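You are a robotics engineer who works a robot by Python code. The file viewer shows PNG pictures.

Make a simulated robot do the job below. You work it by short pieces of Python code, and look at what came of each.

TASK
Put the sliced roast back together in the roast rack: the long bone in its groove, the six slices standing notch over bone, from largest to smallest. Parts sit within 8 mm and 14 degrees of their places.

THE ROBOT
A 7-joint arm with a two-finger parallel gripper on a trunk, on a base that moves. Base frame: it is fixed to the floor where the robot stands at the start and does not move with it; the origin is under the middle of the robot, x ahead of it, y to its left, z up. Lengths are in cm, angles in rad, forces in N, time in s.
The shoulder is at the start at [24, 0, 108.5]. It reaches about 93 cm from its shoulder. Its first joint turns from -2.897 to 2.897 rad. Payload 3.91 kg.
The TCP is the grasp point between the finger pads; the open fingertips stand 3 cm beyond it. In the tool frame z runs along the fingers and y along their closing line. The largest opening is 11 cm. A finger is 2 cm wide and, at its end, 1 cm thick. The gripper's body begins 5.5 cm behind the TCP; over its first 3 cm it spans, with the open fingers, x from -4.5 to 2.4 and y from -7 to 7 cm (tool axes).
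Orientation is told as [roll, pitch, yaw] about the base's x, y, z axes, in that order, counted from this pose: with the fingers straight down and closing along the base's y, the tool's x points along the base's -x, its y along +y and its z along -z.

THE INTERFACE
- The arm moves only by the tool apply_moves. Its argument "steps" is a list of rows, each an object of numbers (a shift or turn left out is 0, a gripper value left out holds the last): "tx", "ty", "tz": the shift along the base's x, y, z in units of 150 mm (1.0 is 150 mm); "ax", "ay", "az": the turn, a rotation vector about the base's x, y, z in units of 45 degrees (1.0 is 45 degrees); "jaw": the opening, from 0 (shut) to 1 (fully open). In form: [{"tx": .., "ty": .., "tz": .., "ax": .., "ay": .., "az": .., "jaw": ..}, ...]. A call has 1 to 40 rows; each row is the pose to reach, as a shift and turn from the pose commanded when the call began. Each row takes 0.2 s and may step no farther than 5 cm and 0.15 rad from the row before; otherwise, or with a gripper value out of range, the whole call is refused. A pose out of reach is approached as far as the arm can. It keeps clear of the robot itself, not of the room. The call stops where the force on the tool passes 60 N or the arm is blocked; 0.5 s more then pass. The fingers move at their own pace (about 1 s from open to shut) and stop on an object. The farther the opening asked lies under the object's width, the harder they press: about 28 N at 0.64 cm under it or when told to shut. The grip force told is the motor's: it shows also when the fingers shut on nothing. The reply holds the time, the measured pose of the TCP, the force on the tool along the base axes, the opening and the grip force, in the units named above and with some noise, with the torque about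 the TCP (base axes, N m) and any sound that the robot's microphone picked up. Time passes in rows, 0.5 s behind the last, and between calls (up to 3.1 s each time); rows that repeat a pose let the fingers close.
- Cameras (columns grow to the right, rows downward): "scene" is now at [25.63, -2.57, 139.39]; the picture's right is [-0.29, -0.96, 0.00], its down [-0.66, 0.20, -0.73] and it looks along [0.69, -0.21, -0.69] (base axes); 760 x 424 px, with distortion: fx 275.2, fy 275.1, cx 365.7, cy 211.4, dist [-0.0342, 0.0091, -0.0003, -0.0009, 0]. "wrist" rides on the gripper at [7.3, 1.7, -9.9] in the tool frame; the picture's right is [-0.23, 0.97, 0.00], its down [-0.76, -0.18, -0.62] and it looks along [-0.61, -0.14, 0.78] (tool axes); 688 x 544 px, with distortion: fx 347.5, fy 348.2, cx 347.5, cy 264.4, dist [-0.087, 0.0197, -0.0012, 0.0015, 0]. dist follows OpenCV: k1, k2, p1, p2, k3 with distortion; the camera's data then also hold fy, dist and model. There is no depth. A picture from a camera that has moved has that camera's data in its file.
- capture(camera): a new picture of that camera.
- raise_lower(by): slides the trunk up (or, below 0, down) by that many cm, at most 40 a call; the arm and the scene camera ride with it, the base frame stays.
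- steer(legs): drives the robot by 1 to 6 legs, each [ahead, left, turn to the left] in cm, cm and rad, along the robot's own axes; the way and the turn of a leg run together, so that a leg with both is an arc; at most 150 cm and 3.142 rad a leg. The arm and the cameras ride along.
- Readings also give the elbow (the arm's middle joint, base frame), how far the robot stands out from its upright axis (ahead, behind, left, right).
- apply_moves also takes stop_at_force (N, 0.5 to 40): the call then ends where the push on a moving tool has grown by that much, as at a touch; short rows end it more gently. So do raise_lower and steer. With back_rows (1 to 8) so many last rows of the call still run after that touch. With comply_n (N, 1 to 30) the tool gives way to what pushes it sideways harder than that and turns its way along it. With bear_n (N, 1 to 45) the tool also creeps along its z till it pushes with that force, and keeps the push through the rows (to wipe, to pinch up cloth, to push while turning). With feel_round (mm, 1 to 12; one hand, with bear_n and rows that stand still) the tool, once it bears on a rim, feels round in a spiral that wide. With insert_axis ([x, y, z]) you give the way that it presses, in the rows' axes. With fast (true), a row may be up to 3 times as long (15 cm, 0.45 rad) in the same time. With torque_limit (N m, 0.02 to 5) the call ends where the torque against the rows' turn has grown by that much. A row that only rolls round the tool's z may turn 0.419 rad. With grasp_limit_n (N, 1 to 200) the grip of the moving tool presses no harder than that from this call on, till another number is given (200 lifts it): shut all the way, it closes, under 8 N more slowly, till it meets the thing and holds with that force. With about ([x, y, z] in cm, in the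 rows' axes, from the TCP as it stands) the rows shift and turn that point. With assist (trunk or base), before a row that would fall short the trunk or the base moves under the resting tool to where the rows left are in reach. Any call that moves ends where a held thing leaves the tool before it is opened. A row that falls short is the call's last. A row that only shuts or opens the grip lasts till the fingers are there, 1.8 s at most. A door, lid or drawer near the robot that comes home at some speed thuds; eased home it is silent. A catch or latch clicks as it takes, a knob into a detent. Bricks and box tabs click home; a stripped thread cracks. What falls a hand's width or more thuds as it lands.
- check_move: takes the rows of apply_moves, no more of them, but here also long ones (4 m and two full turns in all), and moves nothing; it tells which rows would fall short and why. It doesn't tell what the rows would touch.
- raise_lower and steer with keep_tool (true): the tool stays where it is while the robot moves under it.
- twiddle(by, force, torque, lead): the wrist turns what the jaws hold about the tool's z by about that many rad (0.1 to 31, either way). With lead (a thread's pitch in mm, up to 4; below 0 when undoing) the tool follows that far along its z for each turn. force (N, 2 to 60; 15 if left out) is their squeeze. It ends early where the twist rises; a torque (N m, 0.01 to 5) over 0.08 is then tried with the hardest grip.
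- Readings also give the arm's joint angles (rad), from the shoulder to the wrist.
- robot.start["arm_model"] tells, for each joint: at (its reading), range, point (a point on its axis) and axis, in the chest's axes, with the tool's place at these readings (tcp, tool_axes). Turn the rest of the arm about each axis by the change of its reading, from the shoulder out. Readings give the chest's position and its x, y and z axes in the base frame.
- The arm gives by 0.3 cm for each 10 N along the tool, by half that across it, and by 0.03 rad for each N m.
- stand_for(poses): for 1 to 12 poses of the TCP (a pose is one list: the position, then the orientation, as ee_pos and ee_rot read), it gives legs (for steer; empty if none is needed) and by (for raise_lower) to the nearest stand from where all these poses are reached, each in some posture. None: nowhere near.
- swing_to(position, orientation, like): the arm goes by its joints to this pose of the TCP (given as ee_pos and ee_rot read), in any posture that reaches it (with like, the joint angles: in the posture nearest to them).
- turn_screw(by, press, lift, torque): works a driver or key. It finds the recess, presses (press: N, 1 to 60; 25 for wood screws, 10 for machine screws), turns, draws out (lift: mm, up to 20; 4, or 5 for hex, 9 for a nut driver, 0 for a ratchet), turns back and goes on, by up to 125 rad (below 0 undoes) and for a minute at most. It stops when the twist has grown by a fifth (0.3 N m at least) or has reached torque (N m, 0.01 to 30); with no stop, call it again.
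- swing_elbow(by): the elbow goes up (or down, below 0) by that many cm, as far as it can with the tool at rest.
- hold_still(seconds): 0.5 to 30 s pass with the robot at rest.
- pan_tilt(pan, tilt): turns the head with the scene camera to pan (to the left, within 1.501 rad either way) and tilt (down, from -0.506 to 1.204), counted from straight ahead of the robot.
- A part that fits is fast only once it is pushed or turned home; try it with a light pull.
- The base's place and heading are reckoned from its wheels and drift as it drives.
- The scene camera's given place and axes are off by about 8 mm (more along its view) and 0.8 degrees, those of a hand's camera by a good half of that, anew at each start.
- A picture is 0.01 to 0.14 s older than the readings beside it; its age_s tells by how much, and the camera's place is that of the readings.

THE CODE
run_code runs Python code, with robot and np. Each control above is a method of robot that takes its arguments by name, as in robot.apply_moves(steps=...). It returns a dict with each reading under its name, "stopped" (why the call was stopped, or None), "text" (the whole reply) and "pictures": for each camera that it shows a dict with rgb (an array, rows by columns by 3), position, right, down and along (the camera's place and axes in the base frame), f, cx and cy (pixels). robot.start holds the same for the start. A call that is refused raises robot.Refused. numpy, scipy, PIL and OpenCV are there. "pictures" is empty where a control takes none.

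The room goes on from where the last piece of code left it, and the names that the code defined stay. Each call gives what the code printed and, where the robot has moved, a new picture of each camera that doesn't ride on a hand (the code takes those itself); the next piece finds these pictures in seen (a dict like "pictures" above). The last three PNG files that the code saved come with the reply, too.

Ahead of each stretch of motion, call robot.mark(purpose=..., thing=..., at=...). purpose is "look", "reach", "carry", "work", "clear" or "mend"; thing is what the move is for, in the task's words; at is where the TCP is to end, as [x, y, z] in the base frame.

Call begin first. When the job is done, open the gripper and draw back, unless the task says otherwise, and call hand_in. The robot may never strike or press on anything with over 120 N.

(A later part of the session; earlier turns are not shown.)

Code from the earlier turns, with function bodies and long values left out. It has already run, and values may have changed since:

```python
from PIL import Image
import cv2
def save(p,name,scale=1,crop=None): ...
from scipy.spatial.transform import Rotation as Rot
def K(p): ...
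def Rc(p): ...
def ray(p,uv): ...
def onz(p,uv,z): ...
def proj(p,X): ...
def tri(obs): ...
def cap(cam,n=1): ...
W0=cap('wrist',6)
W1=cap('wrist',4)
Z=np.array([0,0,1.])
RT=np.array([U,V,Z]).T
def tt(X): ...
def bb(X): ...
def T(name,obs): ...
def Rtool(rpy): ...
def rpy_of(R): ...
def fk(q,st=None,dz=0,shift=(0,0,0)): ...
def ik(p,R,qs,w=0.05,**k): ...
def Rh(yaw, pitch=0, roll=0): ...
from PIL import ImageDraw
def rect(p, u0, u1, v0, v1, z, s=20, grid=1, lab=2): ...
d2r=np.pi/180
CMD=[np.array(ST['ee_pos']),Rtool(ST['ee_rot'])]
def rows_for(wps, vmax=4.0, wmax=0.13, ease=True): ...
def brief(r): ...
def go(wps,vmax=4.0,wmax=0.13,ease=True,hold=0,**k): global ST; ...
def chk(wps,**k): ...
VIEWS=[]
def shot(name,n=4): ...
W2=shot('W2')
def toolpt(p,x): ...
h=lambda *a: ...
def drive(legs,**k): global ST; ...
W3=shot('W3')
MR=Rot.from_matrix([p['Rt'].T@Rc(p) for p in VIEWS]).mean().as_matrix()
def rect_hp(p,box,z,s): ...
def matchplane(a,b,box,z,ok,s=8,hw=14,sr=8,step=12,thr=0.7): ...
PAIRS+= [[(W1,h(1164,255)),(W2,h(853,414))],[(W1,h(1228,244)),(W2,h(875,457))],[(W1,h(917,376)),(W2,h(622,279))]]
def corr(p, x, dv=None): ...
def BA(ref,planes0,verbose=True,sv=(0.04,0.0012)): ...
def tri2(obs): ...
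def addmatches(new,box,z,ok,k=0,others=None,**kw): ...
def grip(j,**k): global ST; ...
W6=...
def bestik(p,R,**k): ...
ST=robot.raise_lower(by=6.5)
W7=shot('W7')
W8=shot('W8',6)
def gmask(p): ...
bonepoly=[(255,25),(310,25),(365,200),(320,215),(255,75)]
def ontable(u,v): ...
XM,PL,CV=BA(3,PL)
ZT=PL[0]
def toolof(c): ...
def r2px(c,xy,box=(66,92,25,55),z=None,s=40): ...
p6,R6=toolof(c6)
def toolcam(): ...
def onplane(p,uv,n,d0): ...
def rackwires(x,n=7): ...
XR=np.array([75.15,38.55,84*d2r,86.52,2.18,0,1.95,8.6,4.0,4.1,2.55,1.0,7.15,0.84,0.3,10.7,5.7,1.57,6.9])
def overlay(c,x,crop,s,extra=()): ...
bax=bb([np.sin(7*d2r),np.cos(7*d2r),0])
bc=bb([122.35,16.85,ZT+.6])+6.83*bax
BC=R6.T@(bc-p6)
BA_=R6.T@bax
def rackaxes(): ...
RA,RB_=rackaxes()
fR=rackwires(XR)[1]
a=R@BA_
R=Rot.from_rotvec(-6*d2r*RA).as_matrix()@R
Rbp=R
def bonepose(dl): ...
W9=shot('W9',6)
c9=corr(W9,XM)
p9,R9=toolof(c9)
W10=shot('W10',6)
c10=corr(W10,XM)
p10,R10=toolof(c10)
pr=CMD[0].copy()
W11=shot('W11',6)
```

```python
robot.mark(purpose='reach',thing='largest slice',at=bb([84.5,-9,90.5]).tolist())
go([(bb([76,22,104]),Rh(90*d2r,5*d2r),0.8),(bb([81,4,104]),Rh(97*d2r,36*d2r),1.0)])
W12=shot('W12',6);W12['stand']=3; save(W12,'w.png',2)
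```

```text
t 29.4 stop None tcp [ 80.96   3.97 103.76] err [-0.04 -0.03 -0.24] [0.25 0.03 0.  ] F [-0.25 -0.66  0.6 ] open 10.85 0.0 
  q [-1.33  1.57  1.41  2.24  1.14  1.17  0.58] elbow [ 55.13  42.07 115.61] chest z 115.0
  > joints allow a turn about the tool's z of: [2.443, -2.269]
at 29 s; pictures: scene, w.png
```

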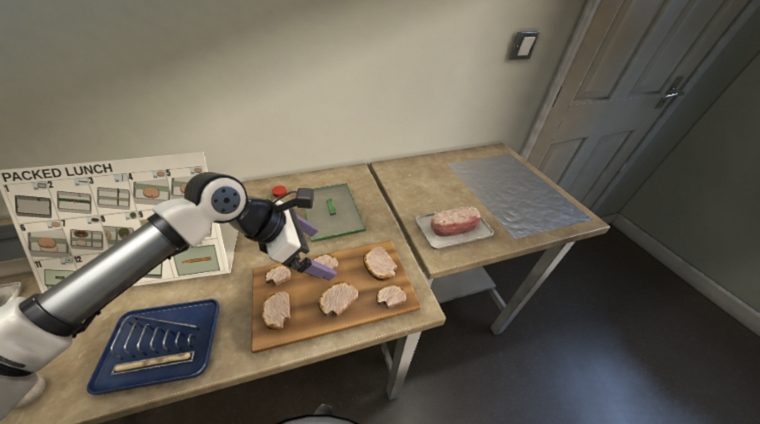

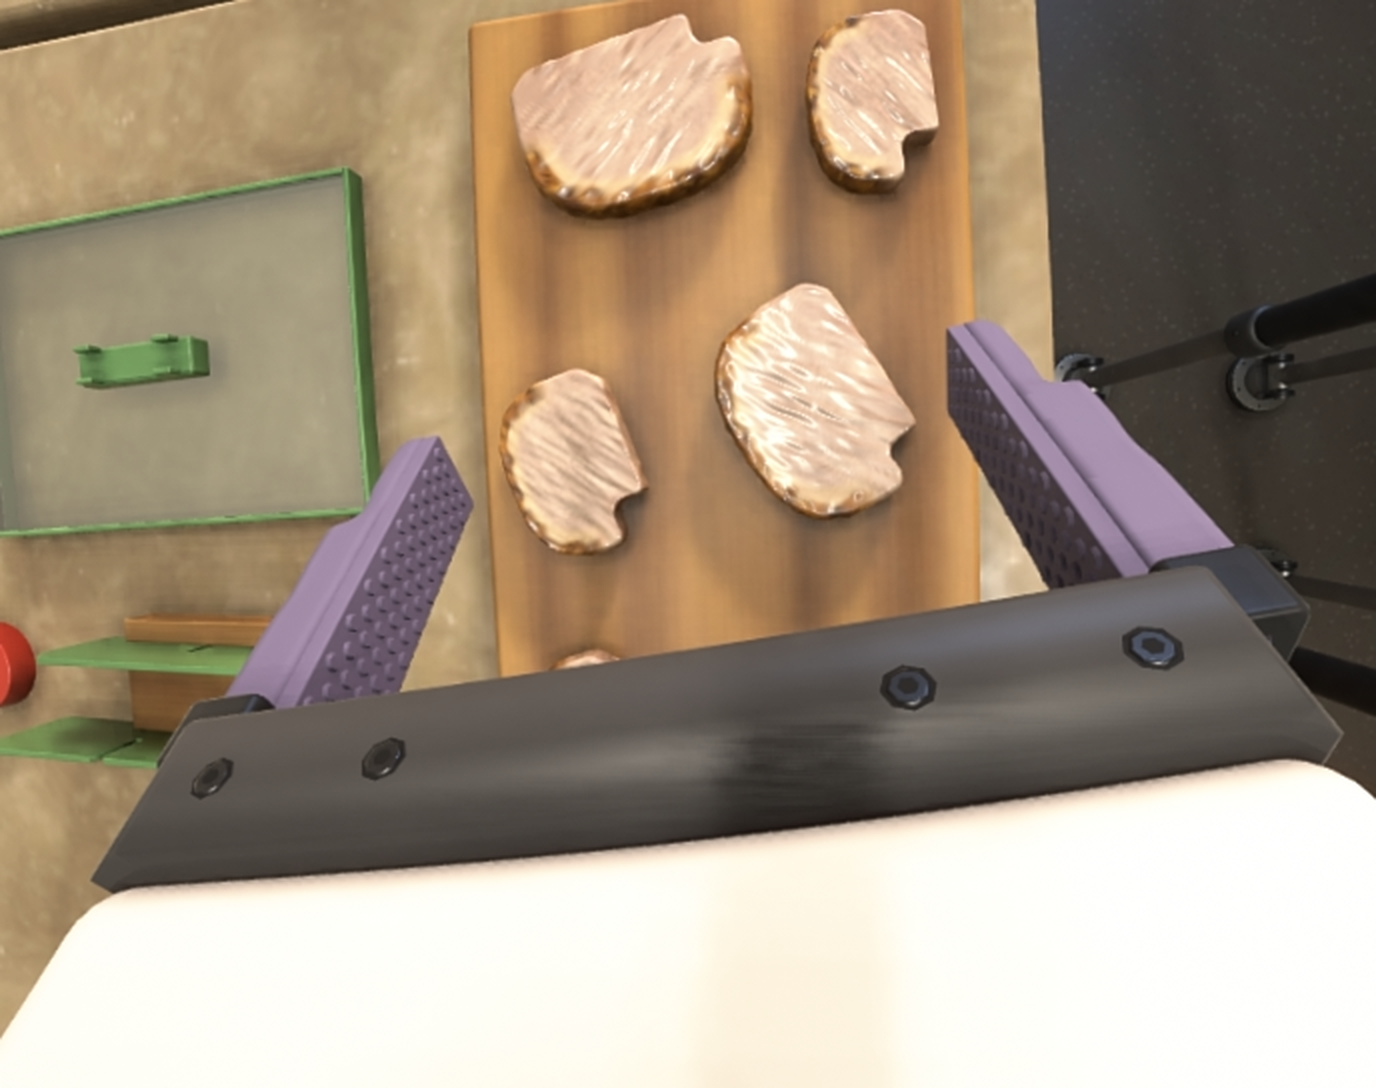

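```python
addmatches(W12,(66,136,-22,66),ZT,ontable,s=10,hw=12,sr=8,step=7,thr=.7,others=[W1,W2,W3,W7,W8])
addmatches(W11,(66,136,-22,66),ZT,ontable,s=12,hw=12,sr=8,step=6,thr=.7,others=[W7,W8])
def onslice(u,v):
    return any(np.hypot(u-a,v-b)<r_ for a,b,r_ in [(84.2,-11,1.8),(77.6,1,1.8),(78.5,14,1.6),(87.6,2.3,1.2),(74.8,-10.6,1),(87.8,13.4,.8)])
for z in (88.6,89.0): 
    for a in (W1,W2,W3):
        ca=CV[a['name']];cn=corr(W12,XM)
        m=matchplane(ca,cn,(66,96,-20,24),z,onslice,s=14,hw=14,sr=8,step=6,thr=.55)
        if len(m): 
            Xs=np.array([tri([(ca,x[0]),(cn,x[1])])[0] for x in m]); print(z,a['name'],len(m),np.percentile(Xs[:,2],[25,50,75]))
PAIRS.append([(W1,h(596,359)),(W12,h(469,28))])
T('bBR',[(CV['W1'],h(596,359)),(corr(W12,XM),h(469,28))]);T('bBL',[(CV['W1'],h(1164,255)),(CV['W2'],h(853,414)),(CV['W7'],np.array([668,123])/1.5-.17)])
XM,PL,CV=BA(3,PL); ZT=PL[0]
rect(CV['W12'],68,94,-18,8,89,44).save('a.png');rect(CV['W1'],68,94,-18,8,89,44).save('b.png')
```

```text
W1 W12 166 [-0.04  0.13] [0.04 0.04]
W2 W12 73 [-0.05  0.15] [0.03 0.03]
W3 W12 40 [-0.06  0.15] [0.03 0.03]
W7 W11 150 [0.03 0.2 ] [0.07 0.08]
W8 W11 75 [0.09 0.13] [0.08 0.08]
88.6 W1 39 [88.73 88.78 88.83]
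88.6 W2 1 [88.89 88.89 88.89]
89.0 W1 45 [88.71 88.79 88.83]
89.0 W2 1 [88.89 88.89 88.89]
89.0 W3 1 [89.37 89.37 89.37]
bBR [ 91.78 -17.18  87.07] [array([0.2, 0.6]), array([0.9, 0. ])]
bBL [92.51 19.52 87.17] [array([-0.7, -0.3]), array([0. , 0.6]), array([0. , 0.2])]
mount [ 0.16  0.1  -0.47] [-0.14 -0.36 -0.24] +- [0.04 0.02 0.06] [0.06 0.05 0.07] planes [86.03] [0.06] fing [-0.04  0.1   0.01] stands [[-0.03  0.03 -0.14]
 [ 0.14  0.23 -0.2 ]]
[0.17, 0.35, 0.07, 0.47, 0.45, 0.53, 0.39, 0.3, 0.32, 0.55, 0.22, 0.55, 0.4, 0.4, 0.11, 0.09, 0.18, 0.24, 0.35, 0.8, 0.18, 0.03, 0.86, 0.47, 0.63]
at 29 s; pictures: a.png, b.png
```

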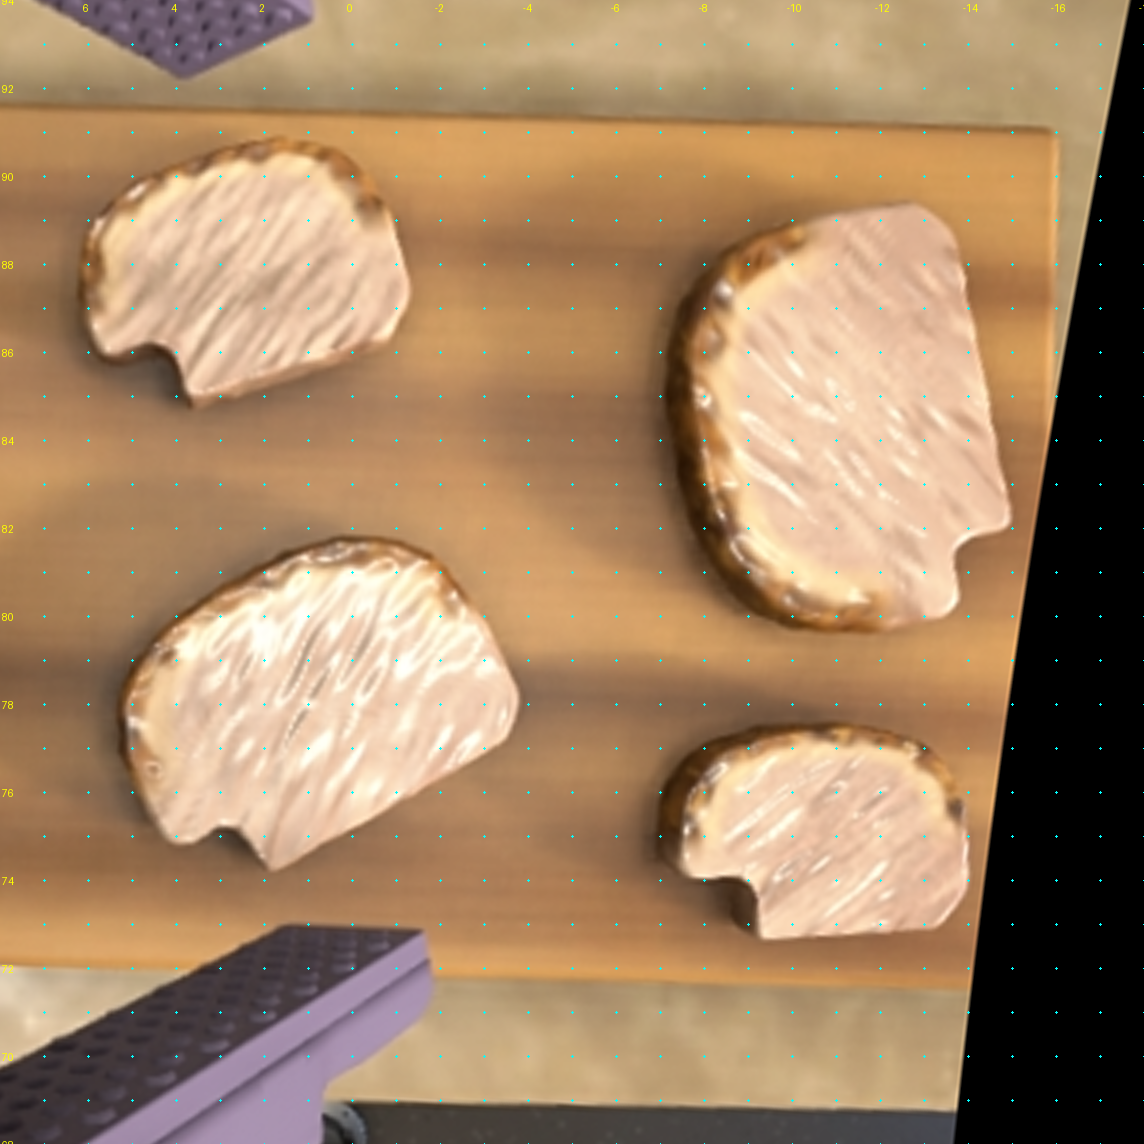

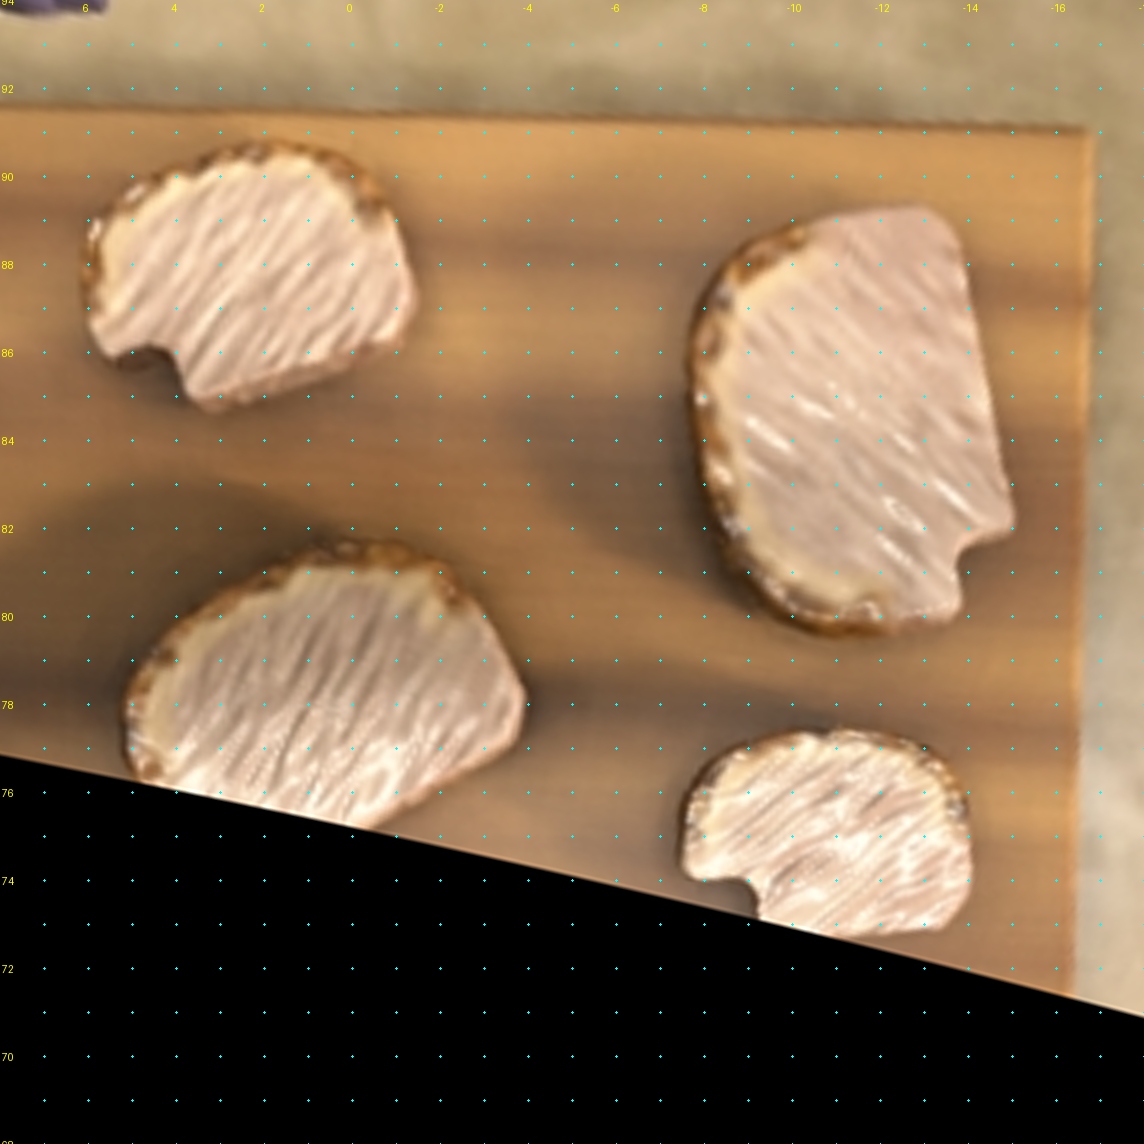

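```python
ZS=88.78; ZB=87.2
def frame(N,deg):
    # slice frame on the board: N = notch's lower corner on the underside; deg = heading of its top
    eh=bb([np.cos(deg*d2r),np.sin(deg*d2r),0]); ew=np.cross(eh,Z); return bb([N[0],N[1],ZB]),ew,eh
def graspose(fr,deg,wc,hc,tilt=45,nlow=0.2,skew=0):
    O,ew,eh=fr; R=Rh((deg+skew)*d2r,tilt*d2r)
    return O+wc*ew+hc*eh+nlow*Z-R@[-.96,0,3],R
frC=frame((82.0,-14.95),100.3)
pC,RC=graspose(frC,100.3,3.0,3.3); print(tt(pC),tt(frC[1]),tt(RC[:,1]))
go([(pC+4.5*Z-1.5*RC[:,2],RC,10.3/11)],vmax=3.5)
W13=shot('W13',6);W13['stand']=3; save(W13,'w.png',2)
rect(corr(W13,XM),71,92,-18,-4,ZS,56).save('a.png')
```

```text
[84.1  -9.75 90.2 ] [0.98 0.18 0.  ] [-0.98 -0.18 -0.  ]
t 31.0 stop None tcp [83.92 -8.73 95.6 ] err [ 0.01 -0.03 -0.16] [ 0.33 -0.11 -0.16] F [ 0.24 -0.99  0.5 ] open 10.35 0.0 
  q [-1.05  1.45  1.65  2.22  1.5   0.82  0.31] elbow [ 64.23  37.31 110.33] chest z 115.0
  > joints allow a turn about the tool's z of: [2.618, -4.363]
at 31 s; pictures: scene, w.png, a.png
```

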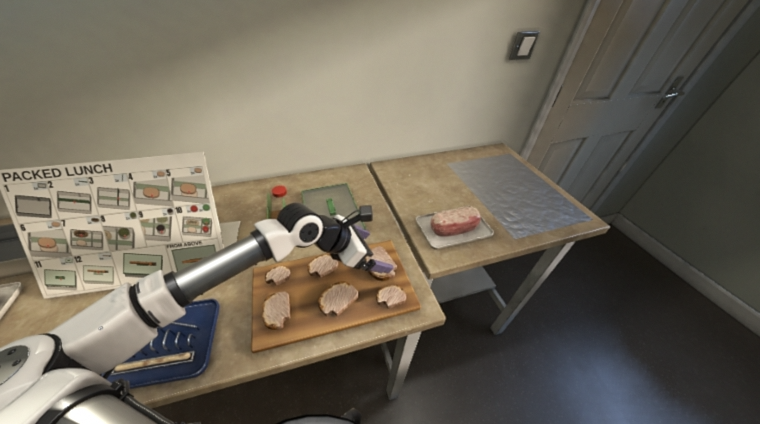

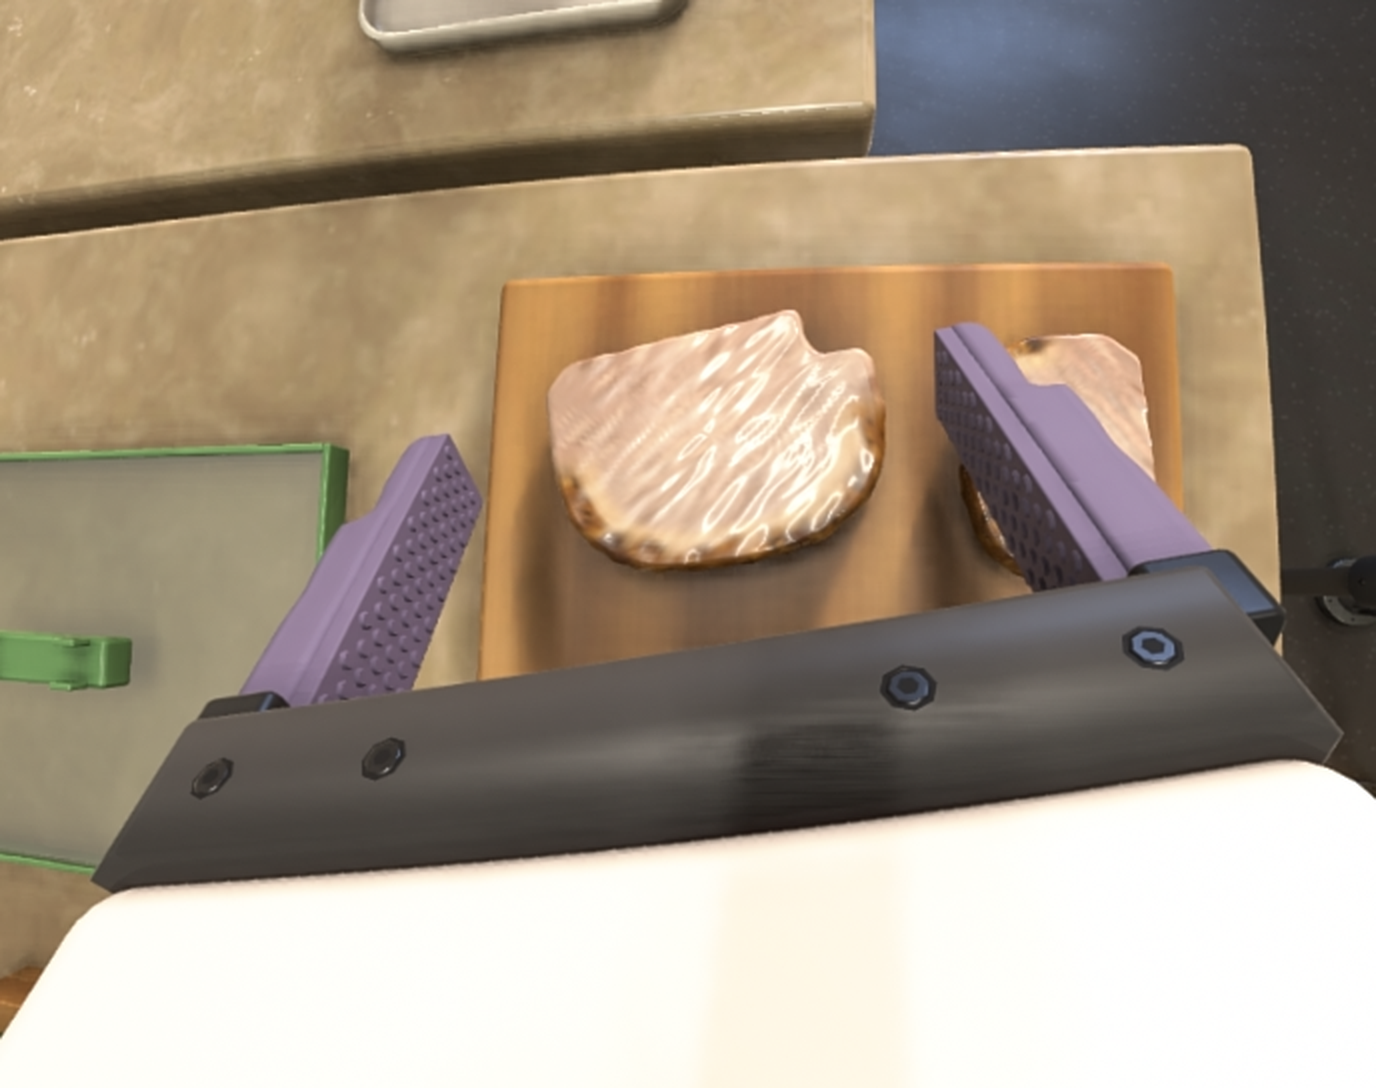

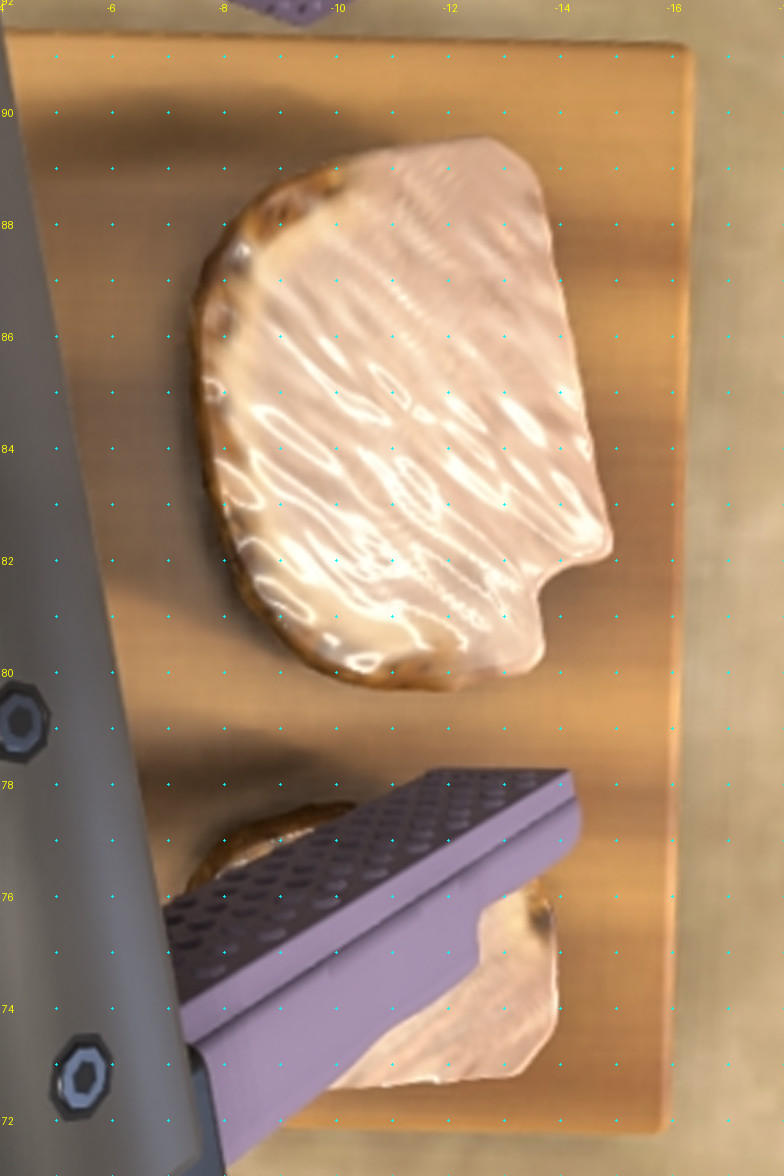

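```python
addmatches(W13,(66,136,-22,66),ZT,lambda u,v: ontable(u,v) or (69.5<u<110 and -19.5<v<-18),s=12,hw=12,sr=8,step=6,thr=.7,others=[W1,W12])
PL=list(PL[:1])+[ZS]
addmatches(W13,(66,96,-20,24),ZS,onslice,k=1,s=14,hw=14,sr=8,step=5,thr=.55,others=[W1,W12])
addmatches(W12,(66,96,-20,24),ZS,onslice,k=1,s=14,hw=14,sr=8,step=5,thr=.55,others=[W1])
XM,PL,CV=BA(3,PL); ZT=PL[0]
T('bBR',[(CV['W1'],h(596,359)),(CV['W12'],h(469,28)),(CV['W13'],h(502,282))])
T('N',[(CV['W1'],h(578,210)),(CV['W12'],h(683,14)),(CV['W13'],h(795,310))])
def rectf(c,O,ew,eh,n,w0=-4,w1=10,h0=-1.5,h1=8.5,s=70,polys=()):
    ws=w0+(np.arange(int((w1-w0)*s))+.5)/s; hs=h1-(np.arange(int((h1-h0)*s))+.5)/s
    WW,HH=np.meshgrid(ws,hs); X=O+n*np.cross(ew,eh)+WW[...,None]*ew+HH[...,None]*eh
    uv=proj(c,X.reshape(-1,3)).reshape(*WW.shape,2).astype(np.float32)
    im=Image.fromarray(cv2.remap(c['rgb'],uv[...,0],uv[...,1],cv2.INTER_CUBIC));dr=ImageDraw.Draw(im)
    xy=lambda w,h_:((w-w0)*s,(h1-h_)*s)
    for w in range(int(np.ceil(w0)),int(w1)+1):
        dr.text((xy(w,h1)[0]-3,2),str(w),fill=(255,255,0))
        for h_ in range(int(np.ceil(h0)),int(h1)+1):
            x,y=xy(w,h_);dr.ellipse([x-1.5,y-1.5,x+1.5,y+1.5],fill=(0,200,255))
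    for h_ in range(int(np.ceil(h0)),int(h1)+1): dr.text((2,xy(w0,h_)[1]-5),str(h_),fill=(255,255,0))
    dr.line([xy(w0,0),xy(w1,0)],fill=(0,0,255));dr.line([xy(0,h0),xy(0,h1)],fill=(0,0,255))
    for P in polys: dr.line([xy(*p) for p in P],fill=(255,0,0))
    return im
def fingerfoot(fr,p,R,op):
    O,ew,eh=fr; out=[]
    for sg in(-1,1):
        P=np.array([p+R@[x,sg*(op/2+y),z] for x,y,z in [(.96,0,3),(-.96,0,3),(-.96,0,1.08),(-.96,1.05,1.08),(-.96,1.05,3),(.96,1.05,3),(.96,0,3)]])-O
        out.append(np.c_[P@ew,P@eh])
    return out
rectf(CV['W13'],*frC,PL[1]-ZB,polys=fingerfoot(frC,pC,RC,10.3)).save('a.png');rectf(CV['W12'],*frC,PL[1]-ZB,polys=fingerfoot(frC,pC,RC,10.3)).save('b.png')
for p in (W12,W13):
    pp,RR=toolof(CV[p['name']]); print(tt(pp-p['tcp']),tt(Rot.from_matrix(RR@p['Rt'].T).as_rotvec())/d2r)
```

```text
W1 W13 405 [0.17 0.18] [0.06 0.07]
W12 W13 286 [0.21 0.18] [0.04 0.02]
W1 W13 16 [0.05 0.18] [0.03 0.05]
W12 W13 31 [0.06 0.27] [0.03 0.04]
W1 W12 65 [-0.01 -0.05] [0.04 0.03]
mount [ 0.11  0.1  -0.37] [-0.12 -0.38 -0.28] +- [0.03 0.02 0.06] [0.05 0.05 0.06] planes [85.99 89.  ] [0.06 0.08] fing [-0.04  0.07  0.02] stands [[ 0.02  0.12 -0.15]
 [ 0.14  0.27 -0.21]]
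[0.17, 0.36, 0.07, 0.52, 0.45, 0.53, 0.39, 0.3, 0.32, 0.55, 0.22, 0.56, 0.4, 0.4, 0.11, 0.1, 0.19, 0.24, 0.35, 0.33, 0.12, 0.49, 0.38, 0.25, 0.79, 0.17, 0.05, 0.84, 0.6, 0.73]
bBR [ 91.73 -16.97  87.38] [array([0. , 0.8]), array([ 0.4, -0.7]), array([1.1, 1.3])]
N [ 82.08 -14.81  89.01] [array([-0.2,  0.9]), array([ 0.6, -0. ]), array([0.6, 0.9])]
[0.1  0.22 0.03] [ 0.13  0.04 -0.11]
[0.01 0.26 0.1 ] [-0.07 -0.   -0.01]
at 31 s; pictures: a.png, b.png
```

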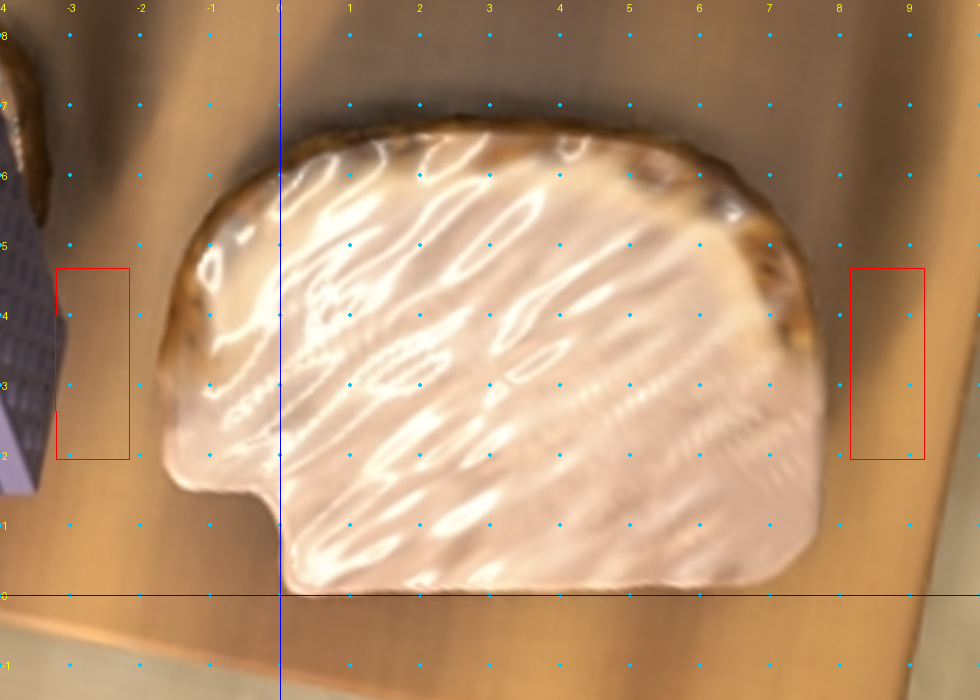

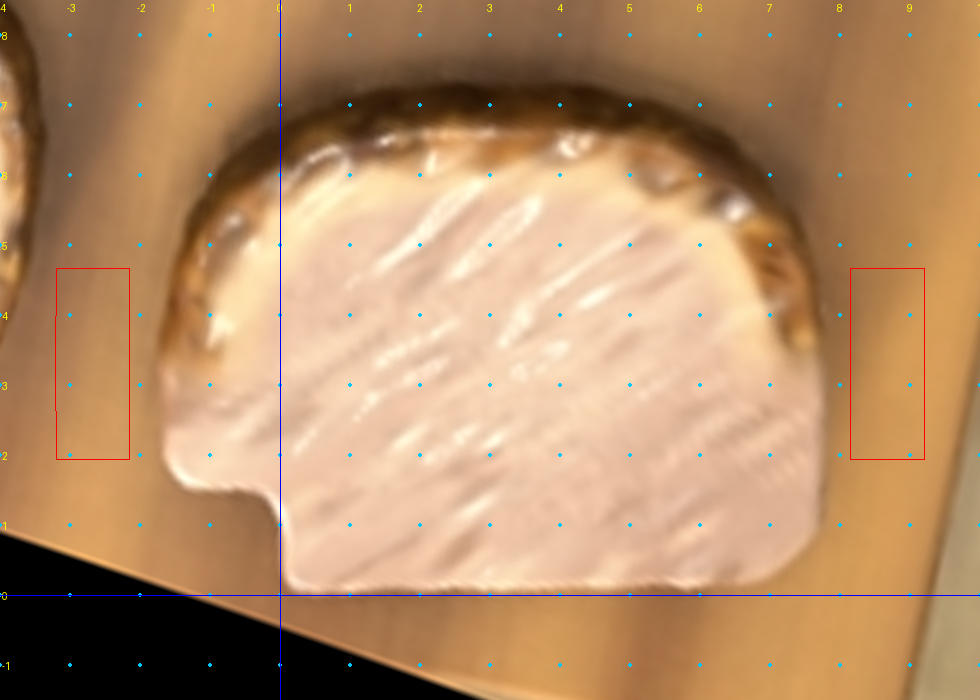

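```python
A=[];b=[]
for p in VIEWS+[W6]:
    d=p['position']-p['tcp']
    print(p['name'],p['Rt'].T@d,tt(d-p['Rt']@[7.3,1.7,-9.9]),Rot.from_matrix(p['Rt'].T@Rc(p)@MR.T).as_rotvec()/d2r,tt(p['Rt'][:,2]))
    A.append(np.c_[p['Rt'],RT]);b.append(d)
A=np.vstack(A);b=np.concatenate(b);x=np.linalg.lstsq(A,b,rcond=None)[0];print(x,(A@x-b).std(),np.sqrt(np.diag(np.linalg.inv(A.T@A)))*.06)
print({k:v for k,v in robot.start.items() if k in('ee_pos','ee_rot')},W0['position'])
```

```text
W1 [ 7.33  1.73 -9.74] [-0.03  0.03 -0.16] [-0.16  0.06 -0.05] [ 0.  0. -1.]
W2 [ 7.16  1.68 -9.71] [ 0.08  0.13 -0.18] [ 0.06 -0.12 -0.02] [ 0.03  0.08 -1.  ]
W3 [ 7.35  1.72 -9.69] [-0.03 -0.02 -0.21] [0.07 0.12 0.07] [ 0.03  0.08 -1.  ]
W4 [ 7.25  1.66 -9.73] [ 0.06  0.13 -0.11] [ 0.03 -0.06  0.  ] [ 0.08  0.55 -0.83]
W5 [ 7.33  1.61 -9.86] [ 0.09 -0.02 -0.05] [-0.23 -0.15 -0.03] [ 0.06  0.46 -0.88]
W7 [ 7.27  1.75 -9.75] [-0.04  0.1  -0.12] [ 0.1  -0.08  0.08] [ 0.06  0.46 -0.88]
W8 [ 7.27  1.61 -9.71] [ 0.1   0.07 -0.18] [-0.1   0.05  0.05] [ 0.02  0.27 -0.96]
W9 [ 7.33  1.64 -9.67] [ 0.09  0.07 -0.21] [-0.02 -0.15 -0.01] [ 0.14  0.45 -0.88]
W10 [ 7.44  1.72 -9.77] [-0.01 -0.07 -0.19] [ 0.15 -0.13  0.04] [ 0.14  0.45 -0.88]
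W11 [ 7.21  1.62 -9.86] [ 0.09  0.1  -0.  ] [-0.13 -0.1   0.04] [ 0.03  0.35 -0.94]
W12 [ 7.15  1.56 -9.75] [ 0.13  0.05 -0.21] [-0.13 -0.13  0.05] [ 0.07 -0.58 -0.81]
W13 [  7.15   1.61 -10.08] [0.05 0.25 0.02] [ 0.03  0.06 -0.02] [ 0.13 -0.69 -0.71]
W6 [ 7.46  1.65 -9.74] [ 0.04 -0.08 -0.21] [ 0.02  0.04 -0.05] [ 0.06  0.46 -0.88]
[ 7.34  1.63 -9.97 -0.    0.12 -0.2 ] 0.0696642779189301 [0.03 0.04 0.04 0.04 0.03 0.04]
{'ee_pos': [53.24, -16.13, 119.98], 'ee_rot': [0.001, 0.001, 0.001]} [ 45.91 -14.46 129.84]
at 31 s; pictures: none, as the robot has not moved
```

```python
MP=np.array([7.32,1.66,-9.93])
OFF=np.mean([p['position']-p['tcp']-p['Rt']@MP for p in VIEWS],0); print(tt(OFF))
MR=Rot.from_matrix([p['Rt'].T@Rc(p) for p in VIEWS]).mean().as_matrix()
def fuse(p,wc=0.3):
    if 'pos0' not in p: p['pos0']=p['position'].copy(); p['R0']=Rc(p)
    p['position']=wc*(p['pos0']-OFF)+(1-wc)*(p['tcp']+p['Rt']@MP)
    Re=p['Rt']@MR; R=Rot.from_rotvec(0.4*Rot.from_matrix(p['R0']@Re.T).as_rotvec()).as_matrix()@Re
    p['right'],p['down'],p['along']=R.T
for wc in (0,0.3,0.6,1):
    for p in VIEWS: fuse(p,wc)
    XM,PL,CV=BA(3,PL); print(wc,'rms shift',np.sqrt(np.mean([(CV[p['name']]['position']-corr(p,XM)['position'])**2 for p in VIEWS if p['stand']==3])))
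for p in VIEWS: fuse(p)
XM,PL,CV=BA(3,PL,verbose=False); ZT=PL[0]
T('bBR',[(CV['W1'],h(596,359)),(CV['W12'],h(469,28)),(CV['W13'],h(502,282))])
T('bBL',[(CV['W1'],h(1164,255)),(CV['W2'],h(853,414)),(CV['W7'],np.array([668,123])/1.5-.17)])
T('N',[(CV['W1'],h(578,210)),(CV['W12'],h(683,14)),(CV['W13'],h(795,310))])
```

```text
[ 0.02  0.1  -0.16]
mount [ 0.12  0.14 -0.32] [-0.09 -0.32 -0.29] +- [0.03 0.02 0.05] [0.05 0.05 0.06] planes [86.   89.04] [0.06 0.07] fing [-0.03  0.1  -0.03] stands [[-0.02  0.03 -0.08]
 [ 0.12  0.11 -0.15]]
[0.17, 0.38, 0.07, 0.41, 0.43, 0.54, 0.39, 0.3, 0.32, 0.56, 0.22, 0.55, 0.41, 0.41, 0.11, 0.1, 0.17, 0.25, 0.35, 0.31, 0.12, 0.48, 0.38, 0.24, 0.81, 0.16, 0.0, 0.82, 0.47, 0.67]
0 rms shift 0.022767992751634488
mount [ 0.12  0.14 -0.32] [-0.09 -0.34 -0.29] +- [0.03 0.02 0.05] [0.05 0.05 0.06] planes [86.04 89.07] [0.06 0.07] fing [-0.04  0.1  -0.04] stands [[-0.02  0.05 -0.09]
 [ 0.12  0.14 -0.16]]
[0.17, 0.37, 0.07, 0.45, 0.44, 0.54, 0.39, 0.3, 0.32, 0.56, 0.22, 0.55, 0.41, 0.41, 0.11, 0.1, 0.17, 0.24, 0.35, 0.32, 0.12, 0.48, 0.38, 0.24, 0.8, 0.15, 0.01, 0.82, 0.46, 0.59]
0.3 rms shift 0.019675884870075794
mount [ 0.12  0.14 -0.33] [-0.1  -0.35 -0.29] +- [0.03 0.02 0.05] [0.05 0.05 0.06] planes [86.07 89.11] [0.06 0.08] fing [-0.04  0.1  -0.05] stands [[-0.01  0.07 -0.1 ]
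 [ 0.12  0.17 -0.17]]
[0.17, 0.37, 0.07, 0.49, 0.44, 0.54, 0.39, 0.3, 0.32, 0.56, 0.22, 0.55, 0.41, 0.41, 0.11, 0.1, 0.18, 0.24, 0.35, 0.32, 0.12, 0.49, 0.38, 0.25, 0.78, 0.14, 0.02, 0.82, 0.47, 0.58]
0.6 rms shift 0.02344658441004836
mount [ 0.13  0.14 -0.33] [-0.11 -0.37 -0.28] +- [0.03 0.02 0.05] [0.05 0.05 0.06] planes [86.11 89.14] [0.06 0.08] fing [-0.04  0.1  -0.06] stands [[-0.01  0.1  -0.12]
 [ 0.13  0.21 -0.17]]
[0.17, 0.36, 0.07, 0.56, 0.44, 0.54, 0.39, 0.3, 0.32, 0.56, 0.22, 0.55, 0.4, 0.4, 0.12, 0.1, 0.18, 0.24, 0.35, 0.33, 0.12, 0.49, 0.38, 0.25, 0.77, 0.13, 0.03, 0.83, 0.47, 0.69]
1 rms shift 0.0373345673178164
bBR [ 91.71 -17.15  87.43] [array([-0. ,  0.8]), array([ 0.4, -0.6]), array([1. , 1.2])]
bBL [92.52 19.5  87.17] [array([-0.7, -0.3]), array([0. , 0.6]), array([0. , 0.3])]
N [ 82.05 -14.98  89.08] [array([-0.2,  0.9]), array([0.6, 0. ]), array([0.6, 0.9])]
at 31 s; pictures: none, as the robot has not moved
```

```python
ZS=PL[1]
def sweep(a,b,box,zs,okf,s=16):
    out=[]
    for z in zs:
        ga,ma=rect_hp(a,box,z,s);gb,mb=rect_hp(b,box,z,s)
        ga=ga-cv2.GaussianBlur(ga,(0,0),4);gb=gb-cv2.GaussianBlur(gb,(0,0),4)
        us=box[1]-(np.arange(ga.shape[0])+.5)/s; vs=box[3]-(np.arange(ga.shape[1])+.5)/s
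        UU,VV=np.meshgrid(us,vs,indexing='ij'); m=cv2.erode((ma&mb).astype(np.uint8),np.ones((41,41)))>0; m&=okf(UU,VV)
        out.append(np.corrcoef(ga[m],gb[m])[0,1] if m.sum()>200 else np.nan)
    return np.array(out)
def onboard(UU,VV):
    m=(UU>73.5)&(UU<90.3)&(VV>-15)&(VV<18)
    for a,b,r_ in [(84.5,-11,6.3),(77.8,.6,6),(78.7,14,6),(87.8,2.3,5),(75,-10.6,5),(88,13.4,4.5)]: m&=np.hypot(UU-a,VV-b)>r_
    return m
zs=np.arange(86.4,88.5,.2);print(zs)
for a,b in [('W1','W2'),('W1','W3'),('W12','W2'),('W12','W3'),('W1','W12'),('W13','W12'),('W13','W1')]: print(a,b,sweep(CV[a],CV[b],(68,96,-20,24),zs,onboard))
c8,c7,c11=CV['W8'],CV['W7'],CV['W11']
ims=[overlay(CV[n],XR,cr,s_) for n,cr,s_ in [('W8',(340,0,530,240),4),('W11',(180,0,380,250),4),('W10',(130,0,400,300),3),('W9',(130,0,400,300),3)]]
def side(ims,name):
    im=Image.new('RGB',(sum(i.width for i in ims),max(i.height for i in ims)));x=0
    for i in ims: im.paste(i,(x,0));x+=i.width
    im.save(name)
side(ims[:2],'a.png');side(ims[2:],'b.png')
rectf(CV['W13'],*frC,ZS-ZB,polys=fingerfoot(frC,pC,RC,10.3)).save('c.png')
```

```text
[86.4 86.6 86.8 87.  87.2 87.4 87.6 87.8 88.  88.2 88.4]
W1 W2 [0.04 0.15 0.4  0.49 0.62 0.72 0.74 0.66 0.52 0.37 0.24]
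W1 W3 [-0.07  0.02  0.16  0.35  0.57  0.73  0.71  0.54  0.33  0.19  0.1 ]
W12 W2 [0.06 0.2  0.34 0.48 0.6  0.69 0.72 0.68 0.57 0.43 0.28]
W12 W3 [-0.04  0.05  0.22  0.41  0.57  0.67  0.64  0.5   0.29  0.1  -0.02]
W1 W12 [0.33 0.4  0.44 0.5  0.56 0.64 0.73 0.75 0.73 0.7  0.67]
W13 W12 [-0.16 -0.23 -0.19 -0.22 -0.18 -0.12 -0.01  0.37  0.45   nan   nan]
W13 W1 [-0.55 -0.14  0.66  0.78  0.68  0.64  0.6   0.5   0.38   nan   nan]
at 31 s; pictures: a.png, b.png, c.png
```

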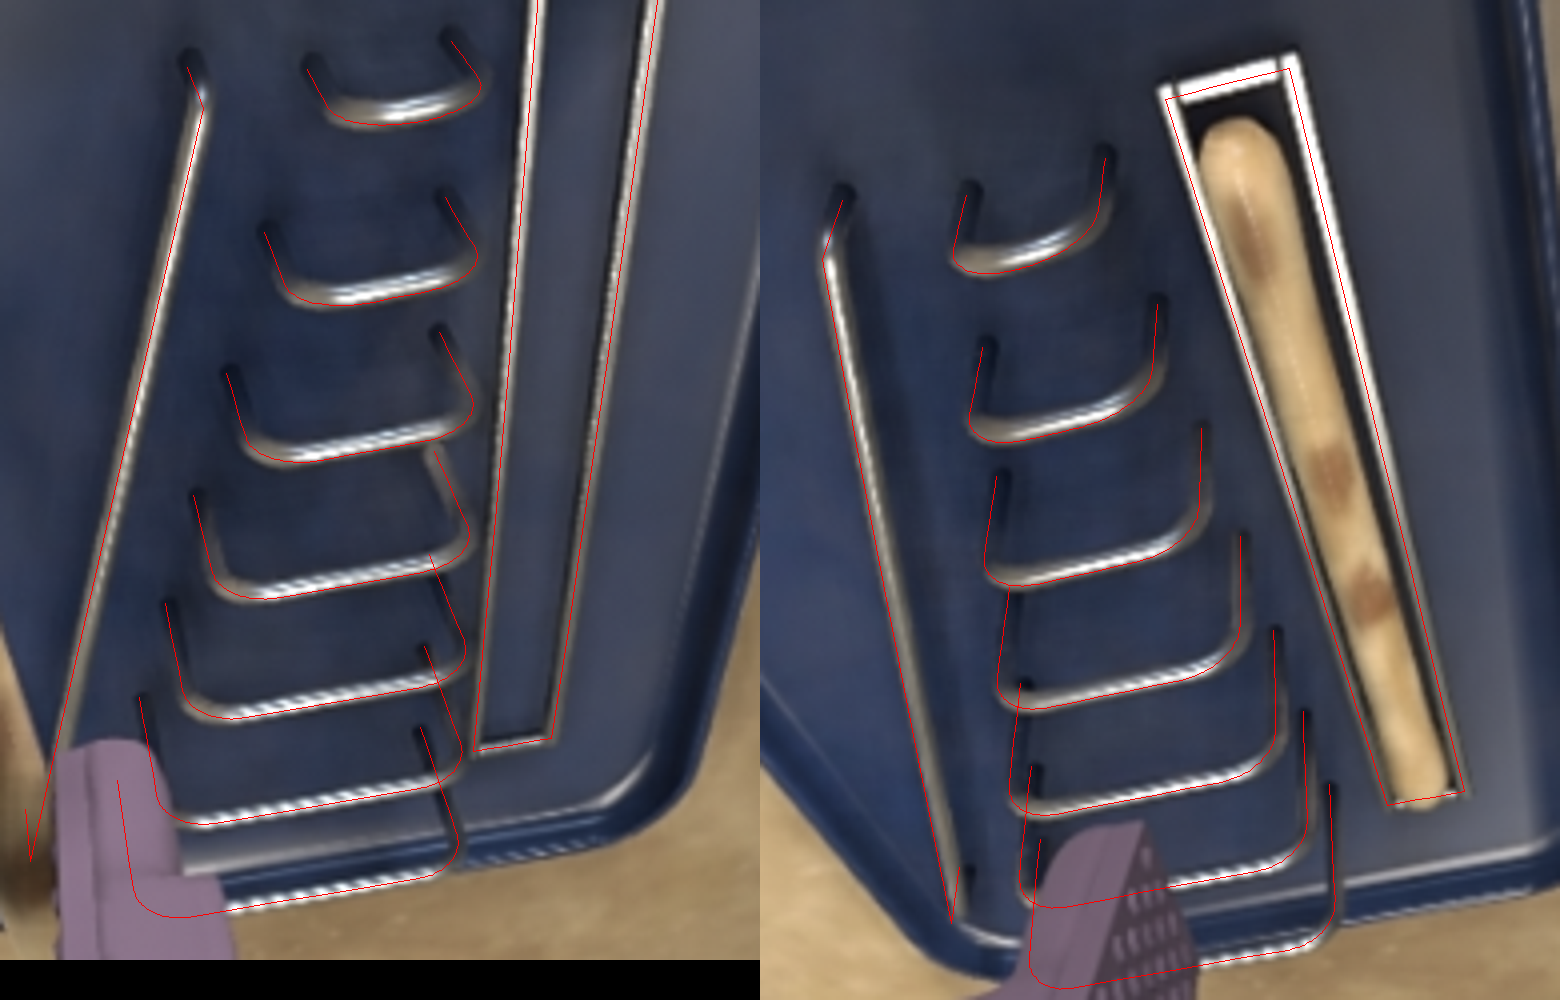

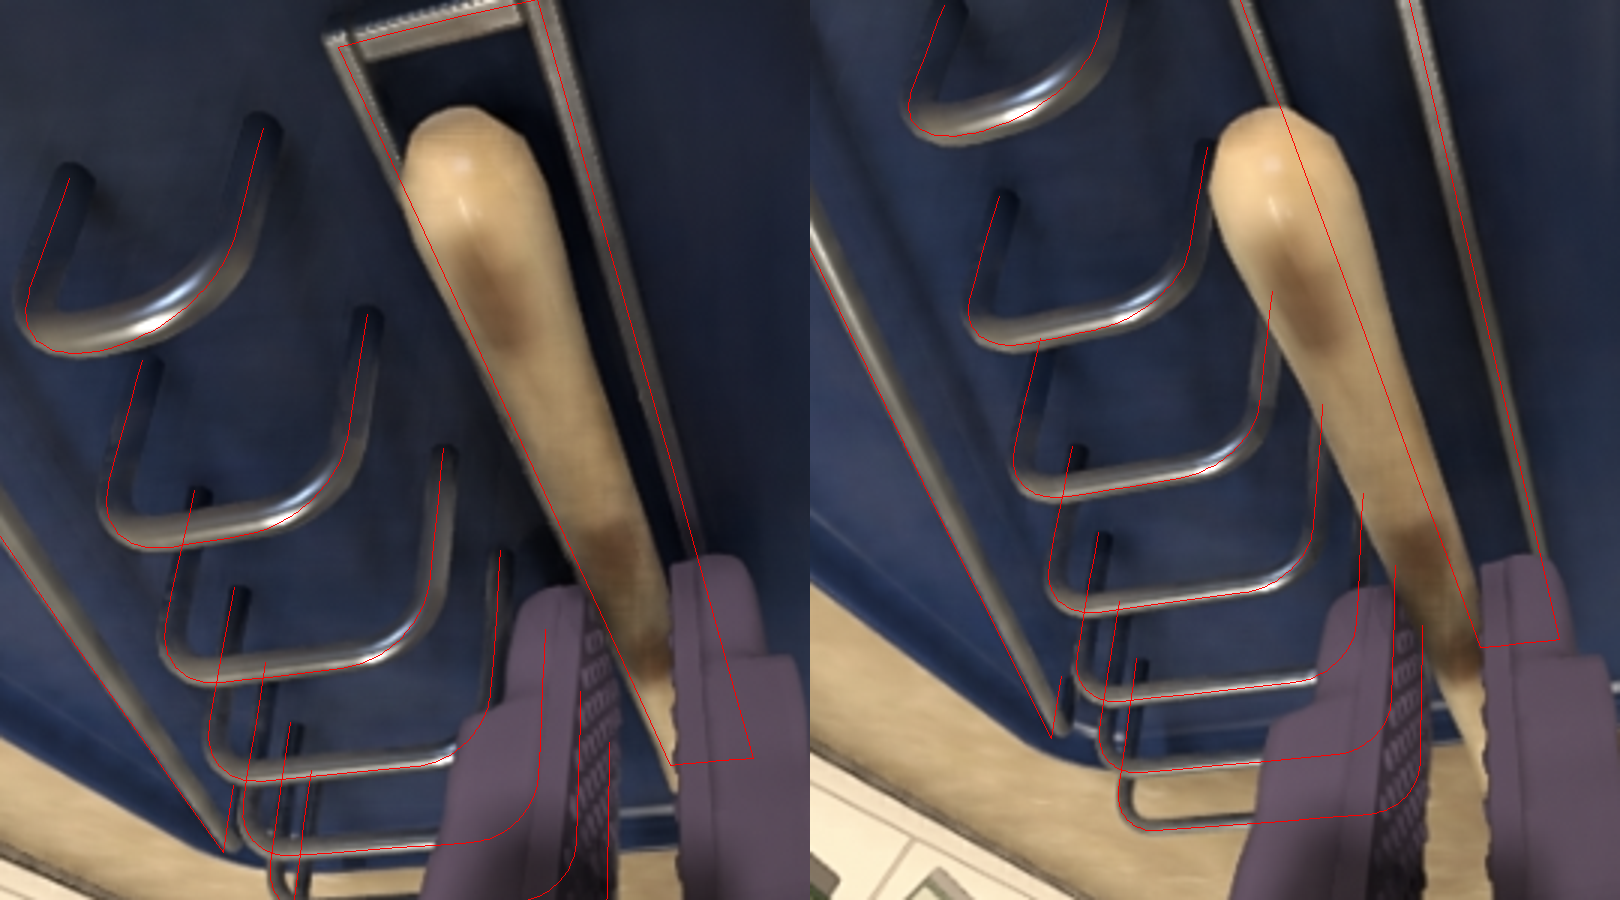

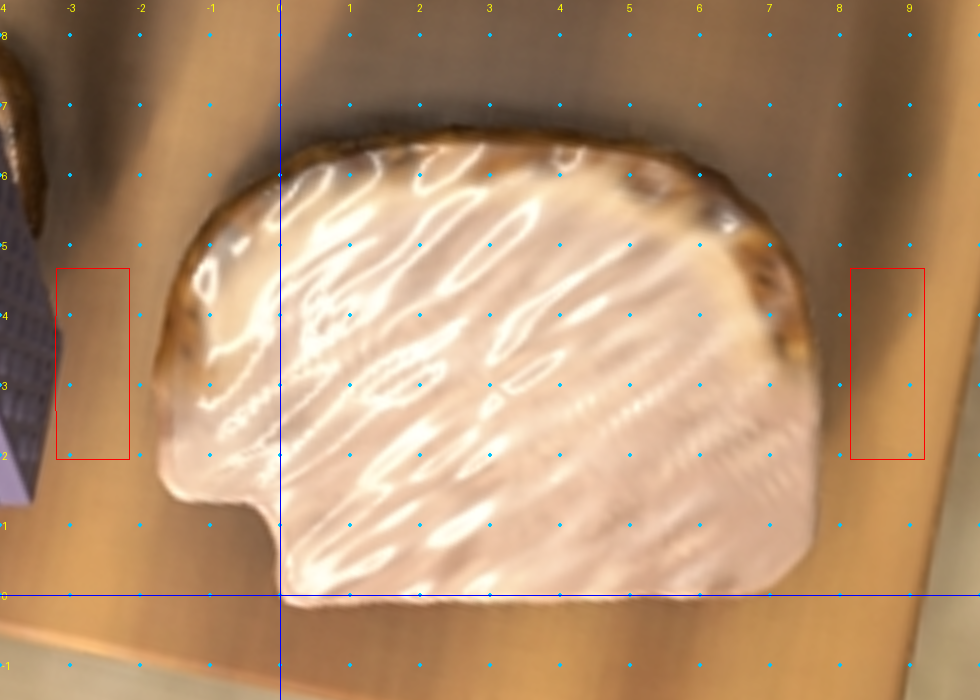

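```python
from scipy.ndimage import map_coordinates
ZB=87.5; TH_S=ZS-ZB
def prof(c,P,n,L=.45,N=91):
    t=np.linspace(-L,L,N); uv=proj(c,(P[:,None,:]+t[None,:,None]*n).reshape(-1,3))
    g=np.stack([map_coordinates(c['rgb'][...,k].astype(float),[uv[:,1],uv[:,0]],order=3) for k in range(3)],-1).reshape(len(P),N,3).mean(0)
    return t,g,uv
W_,fR=rackwires(XR); rowsim=[];obs=[]
for i in range(7):
    Wi=W_['h%d'%(i+1)]; a,H=Wi[0,0],Wi[:,2].max(); b1,b2=Wi[0,1]+.9,max(Wi[-1,1]-.9,Wi[0,1]+1.1); b2=min(b2,b1+2.5)
    P=fR([(a,b,H) for b in np.linspace(b1,b2,9)]); row=[]
    for nm in ('W7','W8','W9','W10','W11'):
        c=CV[nm]; d=P.mean(0)-c['position']; n=np.cross(d,RB_); n/=np.linalg.norm(n); n*=np.sign(n@RA)
        t,g,uv=prof(c,P,n); m=gmask(c); ok=(uv>0).all() and (m[uv[:,1].astype(int),uv[:,0].astype(int)]>0).all()
        row.append(np.repeat(np.repeat(g.clip(0,255)[None],40,0),3,1)*(1 if ok else .5)); row[-1][:8,135:138]=(255,0,0); row[-1][:5,90:93]=(255,0,0); row[-1][:5,180:183]=(255,0,0)
        row[-1][-2:]=0; row[-1][:,-2:]=0
    rowsim.append(np.hstack(row))
Image.fromarray((255*(np.vstack(rowsim)/255)**.7).astype(np.uint8)).resize((1365,560)).save('a.png')
for nm in ('W7','W8','W9','W10','W11'):
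    d=fR([0,3,3])-CV[nm]['position']; print(nm,np.degrees(np.arctan2(d@RA,-d[2])))
```

```text
W7 62.81282235688461
W8 37.263891960148385
W9 53.42823364944988
W10 63.042092739604925
W11 41.009902036012825
at 31 s; pictures: a.png
```

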